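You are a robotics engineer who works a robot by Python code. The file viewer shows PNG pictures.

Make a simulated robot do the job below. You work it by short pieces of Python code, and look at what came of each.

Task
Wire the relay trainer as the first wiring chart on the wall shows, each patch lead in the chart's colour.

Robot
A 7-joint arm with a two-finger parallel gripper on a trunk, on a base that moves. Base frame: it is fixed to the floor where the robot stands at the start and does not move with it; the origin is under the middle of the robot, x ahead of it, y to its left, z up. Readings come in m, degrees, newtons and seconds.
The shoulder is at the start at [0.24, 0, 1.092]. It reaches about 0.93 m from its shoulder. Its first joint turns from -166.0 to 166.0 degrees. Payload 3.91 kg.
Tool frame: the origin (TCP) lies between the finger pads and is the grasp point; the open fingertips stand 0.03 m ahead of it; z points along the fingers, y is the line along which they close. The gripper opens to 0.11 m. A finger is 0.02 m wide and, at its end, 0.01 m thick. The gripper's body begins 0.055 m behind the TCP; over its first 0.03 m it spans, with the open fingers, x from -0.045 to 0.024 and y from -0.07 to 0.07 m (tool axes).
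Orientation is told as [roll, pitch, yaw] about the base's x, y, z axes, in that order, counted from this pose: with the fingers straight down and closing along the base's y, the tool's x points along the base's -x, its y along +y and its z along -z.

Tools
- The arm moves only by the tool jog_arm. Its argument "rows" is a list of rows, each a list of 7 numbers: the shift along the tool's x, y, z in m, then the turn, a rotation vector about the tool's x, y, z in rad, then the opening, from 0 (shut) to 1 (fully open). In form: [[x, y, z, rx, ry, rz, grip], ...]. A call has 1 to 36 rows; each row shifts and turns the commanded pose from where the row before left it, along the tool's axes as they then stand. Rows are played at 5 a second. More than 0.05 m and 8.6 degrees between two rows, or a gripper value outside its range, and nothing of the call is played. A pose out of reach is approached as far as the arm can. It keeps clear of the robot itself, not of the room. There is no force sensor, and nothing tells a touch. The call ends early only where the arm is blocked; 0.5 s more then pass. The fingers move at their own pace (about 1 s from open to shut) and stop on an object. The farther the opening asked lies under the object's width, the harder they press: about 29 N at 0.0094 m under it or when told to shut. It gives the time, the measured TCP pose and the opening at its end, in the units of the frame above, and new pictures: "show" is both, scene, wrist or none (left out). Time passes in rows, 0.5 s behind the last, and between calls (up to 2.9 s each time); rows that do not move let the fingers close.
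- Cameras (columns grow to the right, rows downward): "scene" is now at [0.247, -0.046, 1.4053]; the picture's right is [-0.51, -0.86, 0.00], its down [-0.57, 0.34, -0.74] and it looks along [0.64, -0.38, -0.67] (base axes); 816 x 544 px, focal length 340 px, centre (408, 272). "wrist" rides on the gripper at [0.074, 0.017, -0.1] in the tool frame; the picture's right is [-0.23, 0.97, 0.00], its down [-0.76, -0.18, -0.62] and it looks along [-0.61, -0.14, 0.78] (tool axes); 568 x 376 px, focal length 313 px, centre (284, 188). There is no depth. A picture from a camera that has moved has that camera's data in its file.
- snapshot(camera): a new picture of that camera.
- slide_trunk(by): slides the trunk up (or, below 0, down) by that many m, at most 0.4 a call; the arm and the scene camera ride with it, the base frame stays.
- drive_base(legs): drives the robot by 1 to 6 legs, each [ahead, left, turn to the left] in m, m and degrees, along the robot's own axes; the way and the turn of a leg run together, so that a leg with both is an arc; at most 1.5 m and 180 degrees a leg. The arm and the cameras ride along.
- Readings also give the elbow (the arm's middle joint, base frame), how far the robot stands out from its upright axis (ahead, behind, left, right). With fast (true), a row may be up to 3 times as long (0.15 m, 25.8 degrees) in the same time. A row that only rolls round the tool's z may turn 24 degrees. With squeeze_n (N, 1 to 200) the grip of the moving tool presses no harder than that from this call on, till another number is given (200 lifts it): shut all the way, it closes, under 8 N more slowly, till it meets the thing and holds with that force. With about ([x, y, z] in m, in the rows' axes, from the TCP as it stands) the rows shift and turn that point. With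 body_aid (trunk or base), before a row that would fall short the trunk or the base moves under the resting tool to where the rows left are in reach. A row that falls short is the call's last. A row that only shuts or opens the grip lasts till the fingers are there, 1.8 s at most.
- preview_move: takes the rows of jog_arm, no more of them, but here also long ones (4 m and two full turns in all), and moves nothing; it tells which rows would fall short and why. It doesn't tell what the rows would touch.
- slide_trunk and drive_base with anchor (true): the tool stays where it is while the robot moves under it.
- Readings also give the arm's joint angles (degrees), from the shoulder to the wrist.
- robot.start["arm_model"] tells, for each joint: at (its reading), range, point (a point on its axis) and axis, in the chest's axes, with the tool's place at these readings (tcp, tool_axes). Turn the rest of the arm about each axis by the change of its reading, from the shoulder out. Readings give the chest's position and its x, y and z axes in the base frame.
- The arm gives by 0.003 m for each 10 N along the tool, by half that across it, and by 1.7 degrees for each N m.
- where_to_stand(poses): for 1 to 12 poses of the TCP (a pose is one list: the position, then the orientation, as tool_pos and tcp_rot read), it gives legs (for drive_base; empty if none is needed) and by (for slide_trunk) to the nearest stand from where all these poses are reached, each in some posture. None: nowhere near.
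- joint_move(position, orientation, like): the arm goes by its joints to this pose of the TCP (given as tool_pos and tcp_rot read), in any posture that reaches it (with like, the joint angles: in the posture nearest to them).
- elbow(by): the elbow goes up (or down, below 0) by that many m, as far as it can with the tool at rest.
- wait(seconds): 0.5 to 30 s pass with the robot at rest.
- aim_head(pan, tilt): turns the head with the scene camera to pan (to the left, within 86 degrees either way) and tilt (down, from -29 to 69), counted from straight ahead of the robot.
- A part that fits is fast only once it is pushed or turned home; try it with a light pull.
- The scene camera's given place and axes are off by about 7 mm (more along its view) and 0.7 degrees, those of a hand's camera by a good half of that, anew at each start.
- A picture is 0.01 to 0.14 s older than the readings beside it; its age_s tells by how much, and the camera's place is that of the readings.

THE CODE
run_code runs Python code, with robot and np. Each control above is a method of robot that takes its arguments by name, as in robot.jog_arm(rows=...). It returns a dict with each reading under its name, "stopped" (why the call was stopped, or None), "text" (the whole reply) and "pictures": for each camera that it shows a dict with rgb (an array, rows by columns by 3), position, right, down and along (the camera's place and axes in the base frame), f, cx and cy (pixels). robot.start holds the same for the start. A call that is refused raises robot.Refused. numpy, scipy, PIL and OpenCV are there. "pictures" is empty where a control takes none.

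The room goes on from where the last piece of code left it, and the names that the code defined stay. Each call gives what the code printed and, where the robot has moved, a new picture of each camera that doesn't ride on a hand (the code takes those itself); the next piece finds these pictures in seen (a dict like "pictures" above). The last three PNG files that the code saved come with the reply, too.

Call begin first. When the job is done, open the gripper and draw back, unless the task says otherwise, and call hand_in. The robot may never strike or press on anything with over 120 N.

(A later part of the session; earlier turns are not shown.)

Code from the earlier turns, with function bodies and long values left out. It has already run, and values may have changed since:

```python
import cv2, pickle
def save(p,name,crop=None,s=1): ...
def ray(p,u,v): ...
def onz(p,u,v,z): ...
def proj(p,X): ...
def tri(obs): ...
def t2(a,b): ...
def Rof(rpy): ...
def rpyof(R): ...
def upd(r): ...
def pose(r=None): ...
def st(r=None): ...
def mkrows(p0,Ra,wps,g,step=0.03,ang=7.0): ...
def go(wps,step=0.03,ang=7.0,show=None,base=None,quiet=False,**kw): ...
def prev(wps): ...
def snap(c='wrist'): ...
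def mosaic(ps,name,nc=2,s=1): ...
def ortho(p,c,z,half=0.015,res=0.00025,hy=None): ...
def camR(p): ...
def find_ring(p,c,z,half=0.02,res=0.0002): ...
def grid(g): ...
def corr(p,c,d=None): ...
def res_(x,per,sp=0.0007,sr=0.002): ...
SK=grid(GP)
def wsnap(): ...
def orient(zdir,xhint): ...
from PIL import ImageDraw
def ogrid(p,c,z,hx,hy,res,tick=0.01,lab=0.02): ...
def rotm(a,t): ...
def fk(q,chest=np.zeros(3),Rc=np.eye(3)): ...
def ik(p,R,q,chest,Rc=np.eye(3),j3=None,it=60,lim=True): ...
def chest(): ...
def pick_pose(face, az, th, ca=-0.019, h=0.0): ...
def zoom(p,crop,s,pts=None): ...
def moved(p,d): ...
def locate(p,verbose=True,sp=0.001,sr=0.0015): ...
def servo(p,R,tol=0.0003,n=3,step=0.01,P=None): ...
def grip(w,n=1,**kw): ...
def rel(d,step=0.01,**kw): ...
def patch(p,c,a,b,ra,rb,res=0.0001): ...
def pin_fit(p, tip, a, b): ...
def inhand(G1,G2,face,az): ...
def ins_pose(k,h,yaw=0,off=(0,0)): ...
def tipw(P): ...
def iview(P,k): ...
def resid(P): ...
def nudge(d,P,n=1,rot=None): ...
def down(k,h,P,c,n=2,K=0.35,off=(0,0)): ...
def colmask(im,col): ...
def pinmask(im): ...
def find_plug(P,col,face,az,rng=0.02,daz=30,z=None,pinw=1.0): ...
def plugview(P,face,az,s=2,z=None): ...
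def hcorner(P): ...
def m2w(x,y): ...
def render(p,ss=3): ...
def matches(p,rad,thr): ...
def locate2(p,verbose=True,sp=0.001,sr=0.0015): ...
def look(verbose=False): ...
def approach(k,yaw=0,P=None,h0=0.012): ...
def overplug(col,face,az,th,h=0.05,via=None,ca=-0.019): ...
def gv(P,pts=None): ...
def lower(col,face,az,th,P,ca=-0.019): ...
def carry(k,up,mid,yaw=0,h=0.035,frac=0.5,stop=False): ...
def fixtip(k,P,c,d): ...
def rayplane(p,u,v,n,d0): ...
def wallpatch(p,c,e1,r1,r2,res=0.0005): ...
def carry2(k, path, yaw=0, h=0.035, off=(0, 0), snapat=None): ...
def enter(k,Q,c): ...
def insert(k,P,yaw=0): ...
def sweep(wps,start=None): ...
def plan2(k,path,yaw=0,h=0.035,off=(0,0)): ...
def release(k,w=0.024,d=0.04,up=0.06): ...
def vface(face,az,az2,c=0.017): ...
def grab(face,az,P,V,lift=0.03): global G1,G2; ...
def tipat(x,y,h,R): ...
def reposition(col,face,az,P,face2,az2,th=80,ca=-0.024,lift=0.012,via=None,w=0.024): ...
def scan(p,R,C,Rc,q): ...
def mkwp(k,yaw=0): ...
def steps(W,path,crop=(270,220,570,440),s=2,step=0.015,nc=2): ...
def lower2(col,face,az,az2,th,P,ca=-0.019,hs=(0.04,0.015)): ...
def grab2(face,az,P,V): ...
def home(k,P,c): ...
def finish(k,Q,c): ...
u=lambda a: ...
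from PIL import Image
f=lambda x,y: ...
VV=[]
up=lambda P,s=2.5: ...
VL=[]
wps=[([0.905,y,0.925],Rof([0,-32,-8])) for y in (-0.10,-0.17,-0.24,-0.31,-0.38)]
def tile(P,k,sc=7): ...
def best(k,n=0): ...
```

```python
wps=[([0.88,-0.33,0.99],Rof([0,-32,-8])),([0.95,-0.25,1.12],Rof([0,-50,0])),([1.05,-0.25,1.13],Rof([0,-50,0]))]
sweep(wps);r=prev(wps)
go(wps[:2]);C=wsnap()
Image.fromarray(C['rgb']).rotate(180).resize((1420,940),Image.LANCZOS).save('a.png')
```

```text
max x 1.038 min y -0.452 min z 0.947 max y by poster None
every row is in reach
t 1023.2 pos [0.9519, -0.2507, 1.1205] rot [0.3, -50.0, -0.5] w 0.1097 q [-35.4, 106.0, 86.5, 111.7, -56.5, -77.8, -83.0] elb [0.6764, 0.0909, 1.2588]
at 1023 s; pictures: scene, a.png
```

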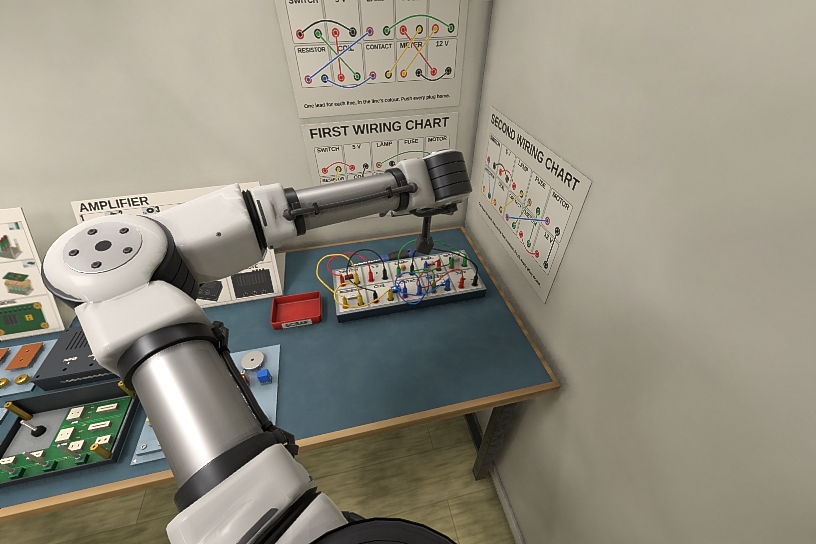

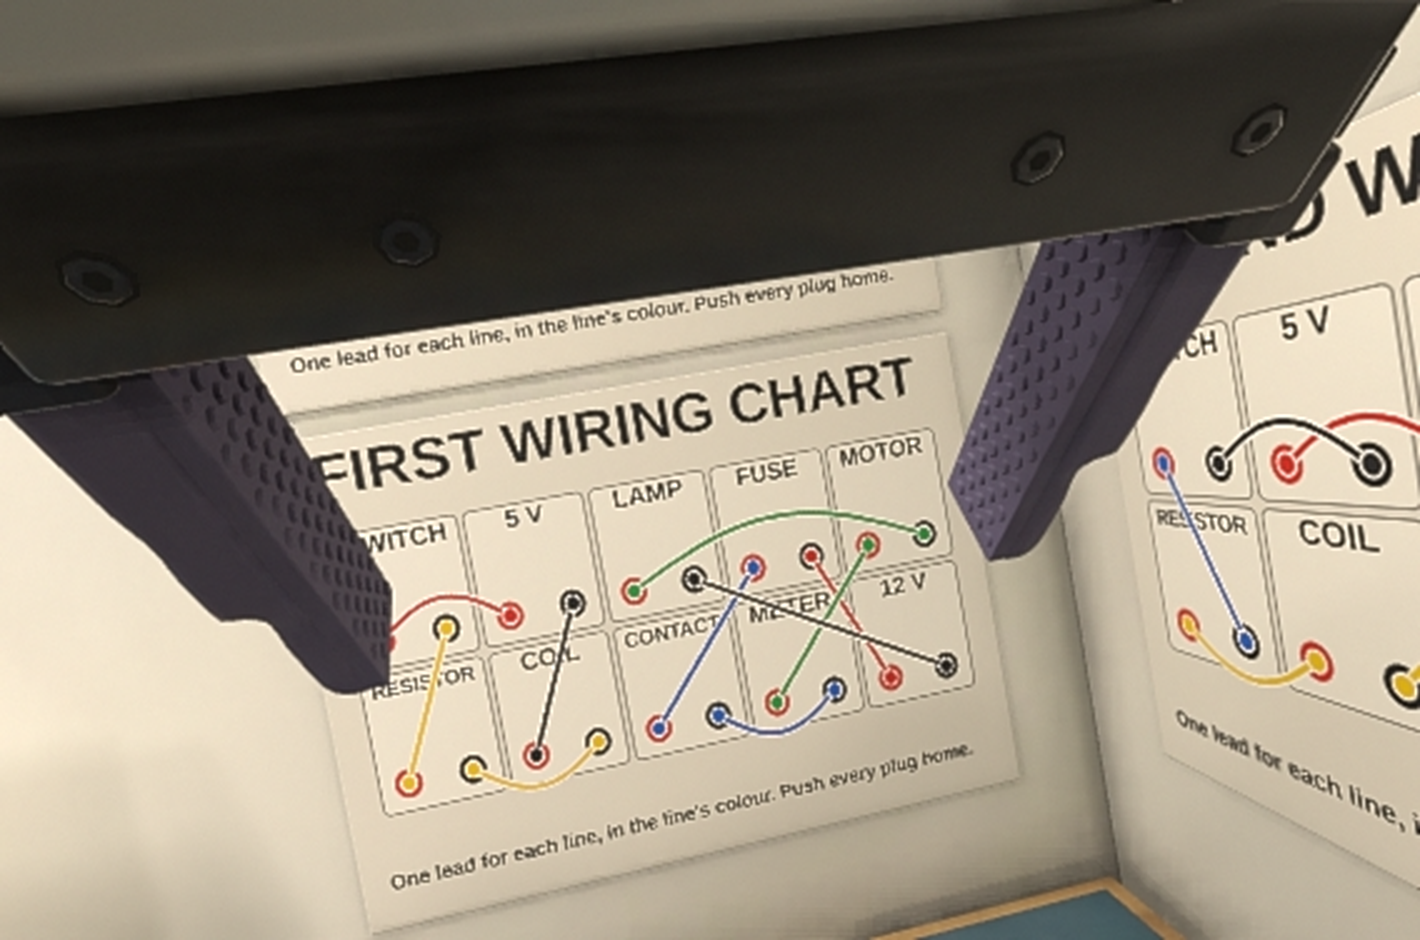

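```python
wps=[([0.82,-0.05,1.13],Rof([0,-30,0])),([0.78,0.12,1.13],Rof([0,-20,0]))]
r=prev(wps)
if 'every row is in reach' in r['text']: go(wps)
upd(robot.wait(seconds=3));st()
SC=snap('scene');mosaic([zoom(SC,(260,215,510,345),6)],'a.png',nc=1)
```

```text
every row is in reach
t 1026.6 pos [0.7801, 0.1215, 1.1304] rot [-0.3, -20.0, 0.2] w 0.1097 q [-91.1, 96.7, 67.2, 119.4, -97.3, -88.8, -31.0] elb [0.4006, 0.2788, 1.2127]
t 1029.6 pos [0.7804, 0.121, 1.1302] rot [-0.2, -20.0, 0.2] w 0.1097 q [-91.0, 96.8, 67.3, 119.5, -97.2, -88.9, -31.2] elb [0.4006, 0.2788, 1.2127]
at 1030 s; pictures: scene, a.png
```

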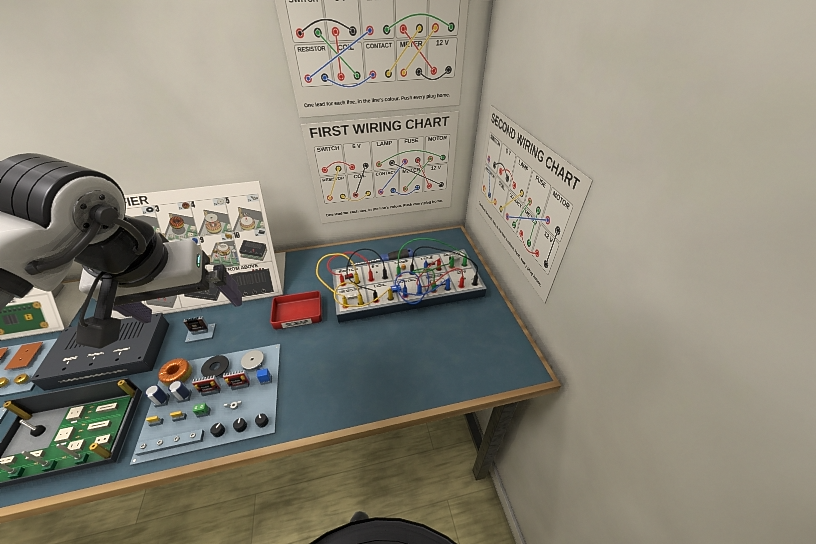

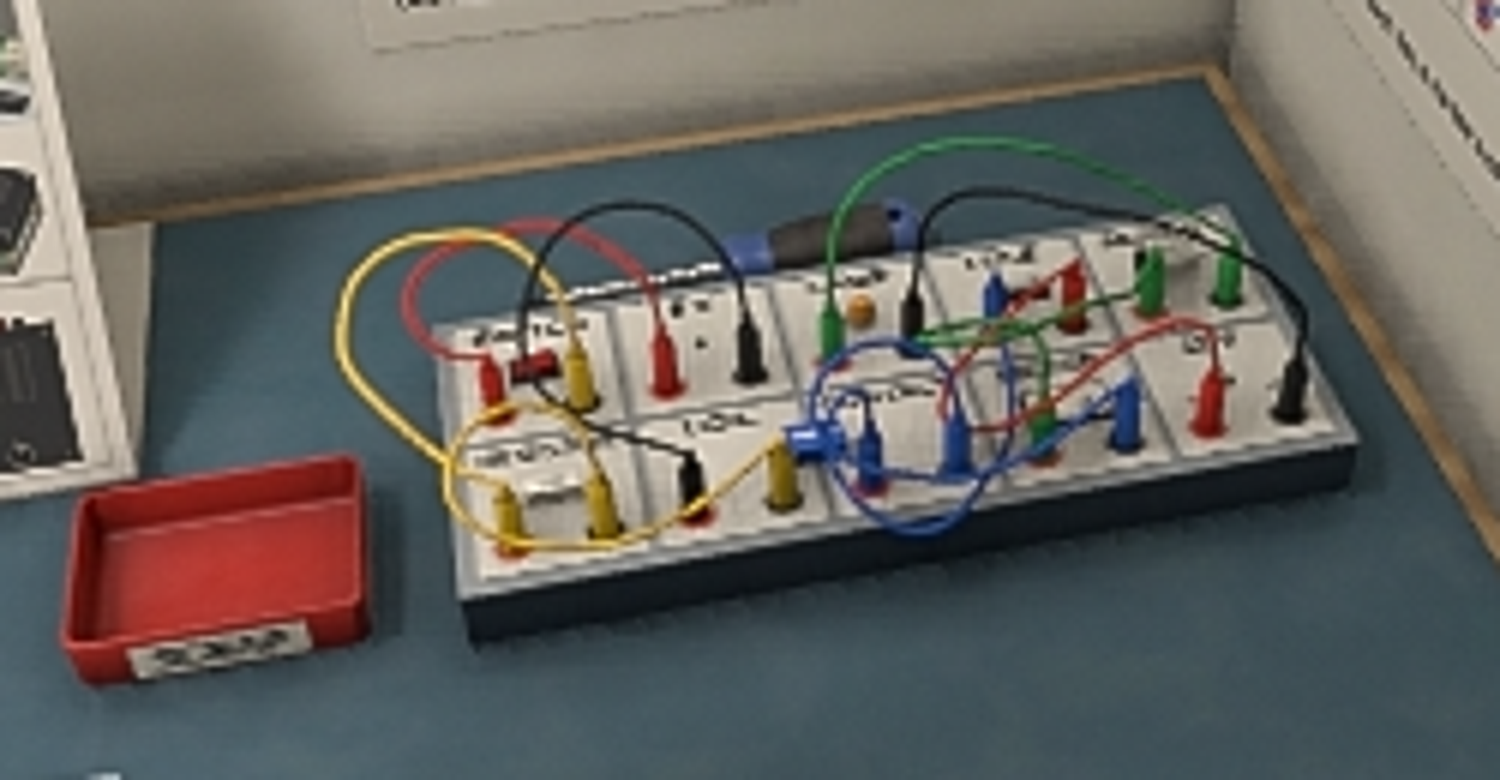

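Request:
hand_in()

```text
Handed in.
```

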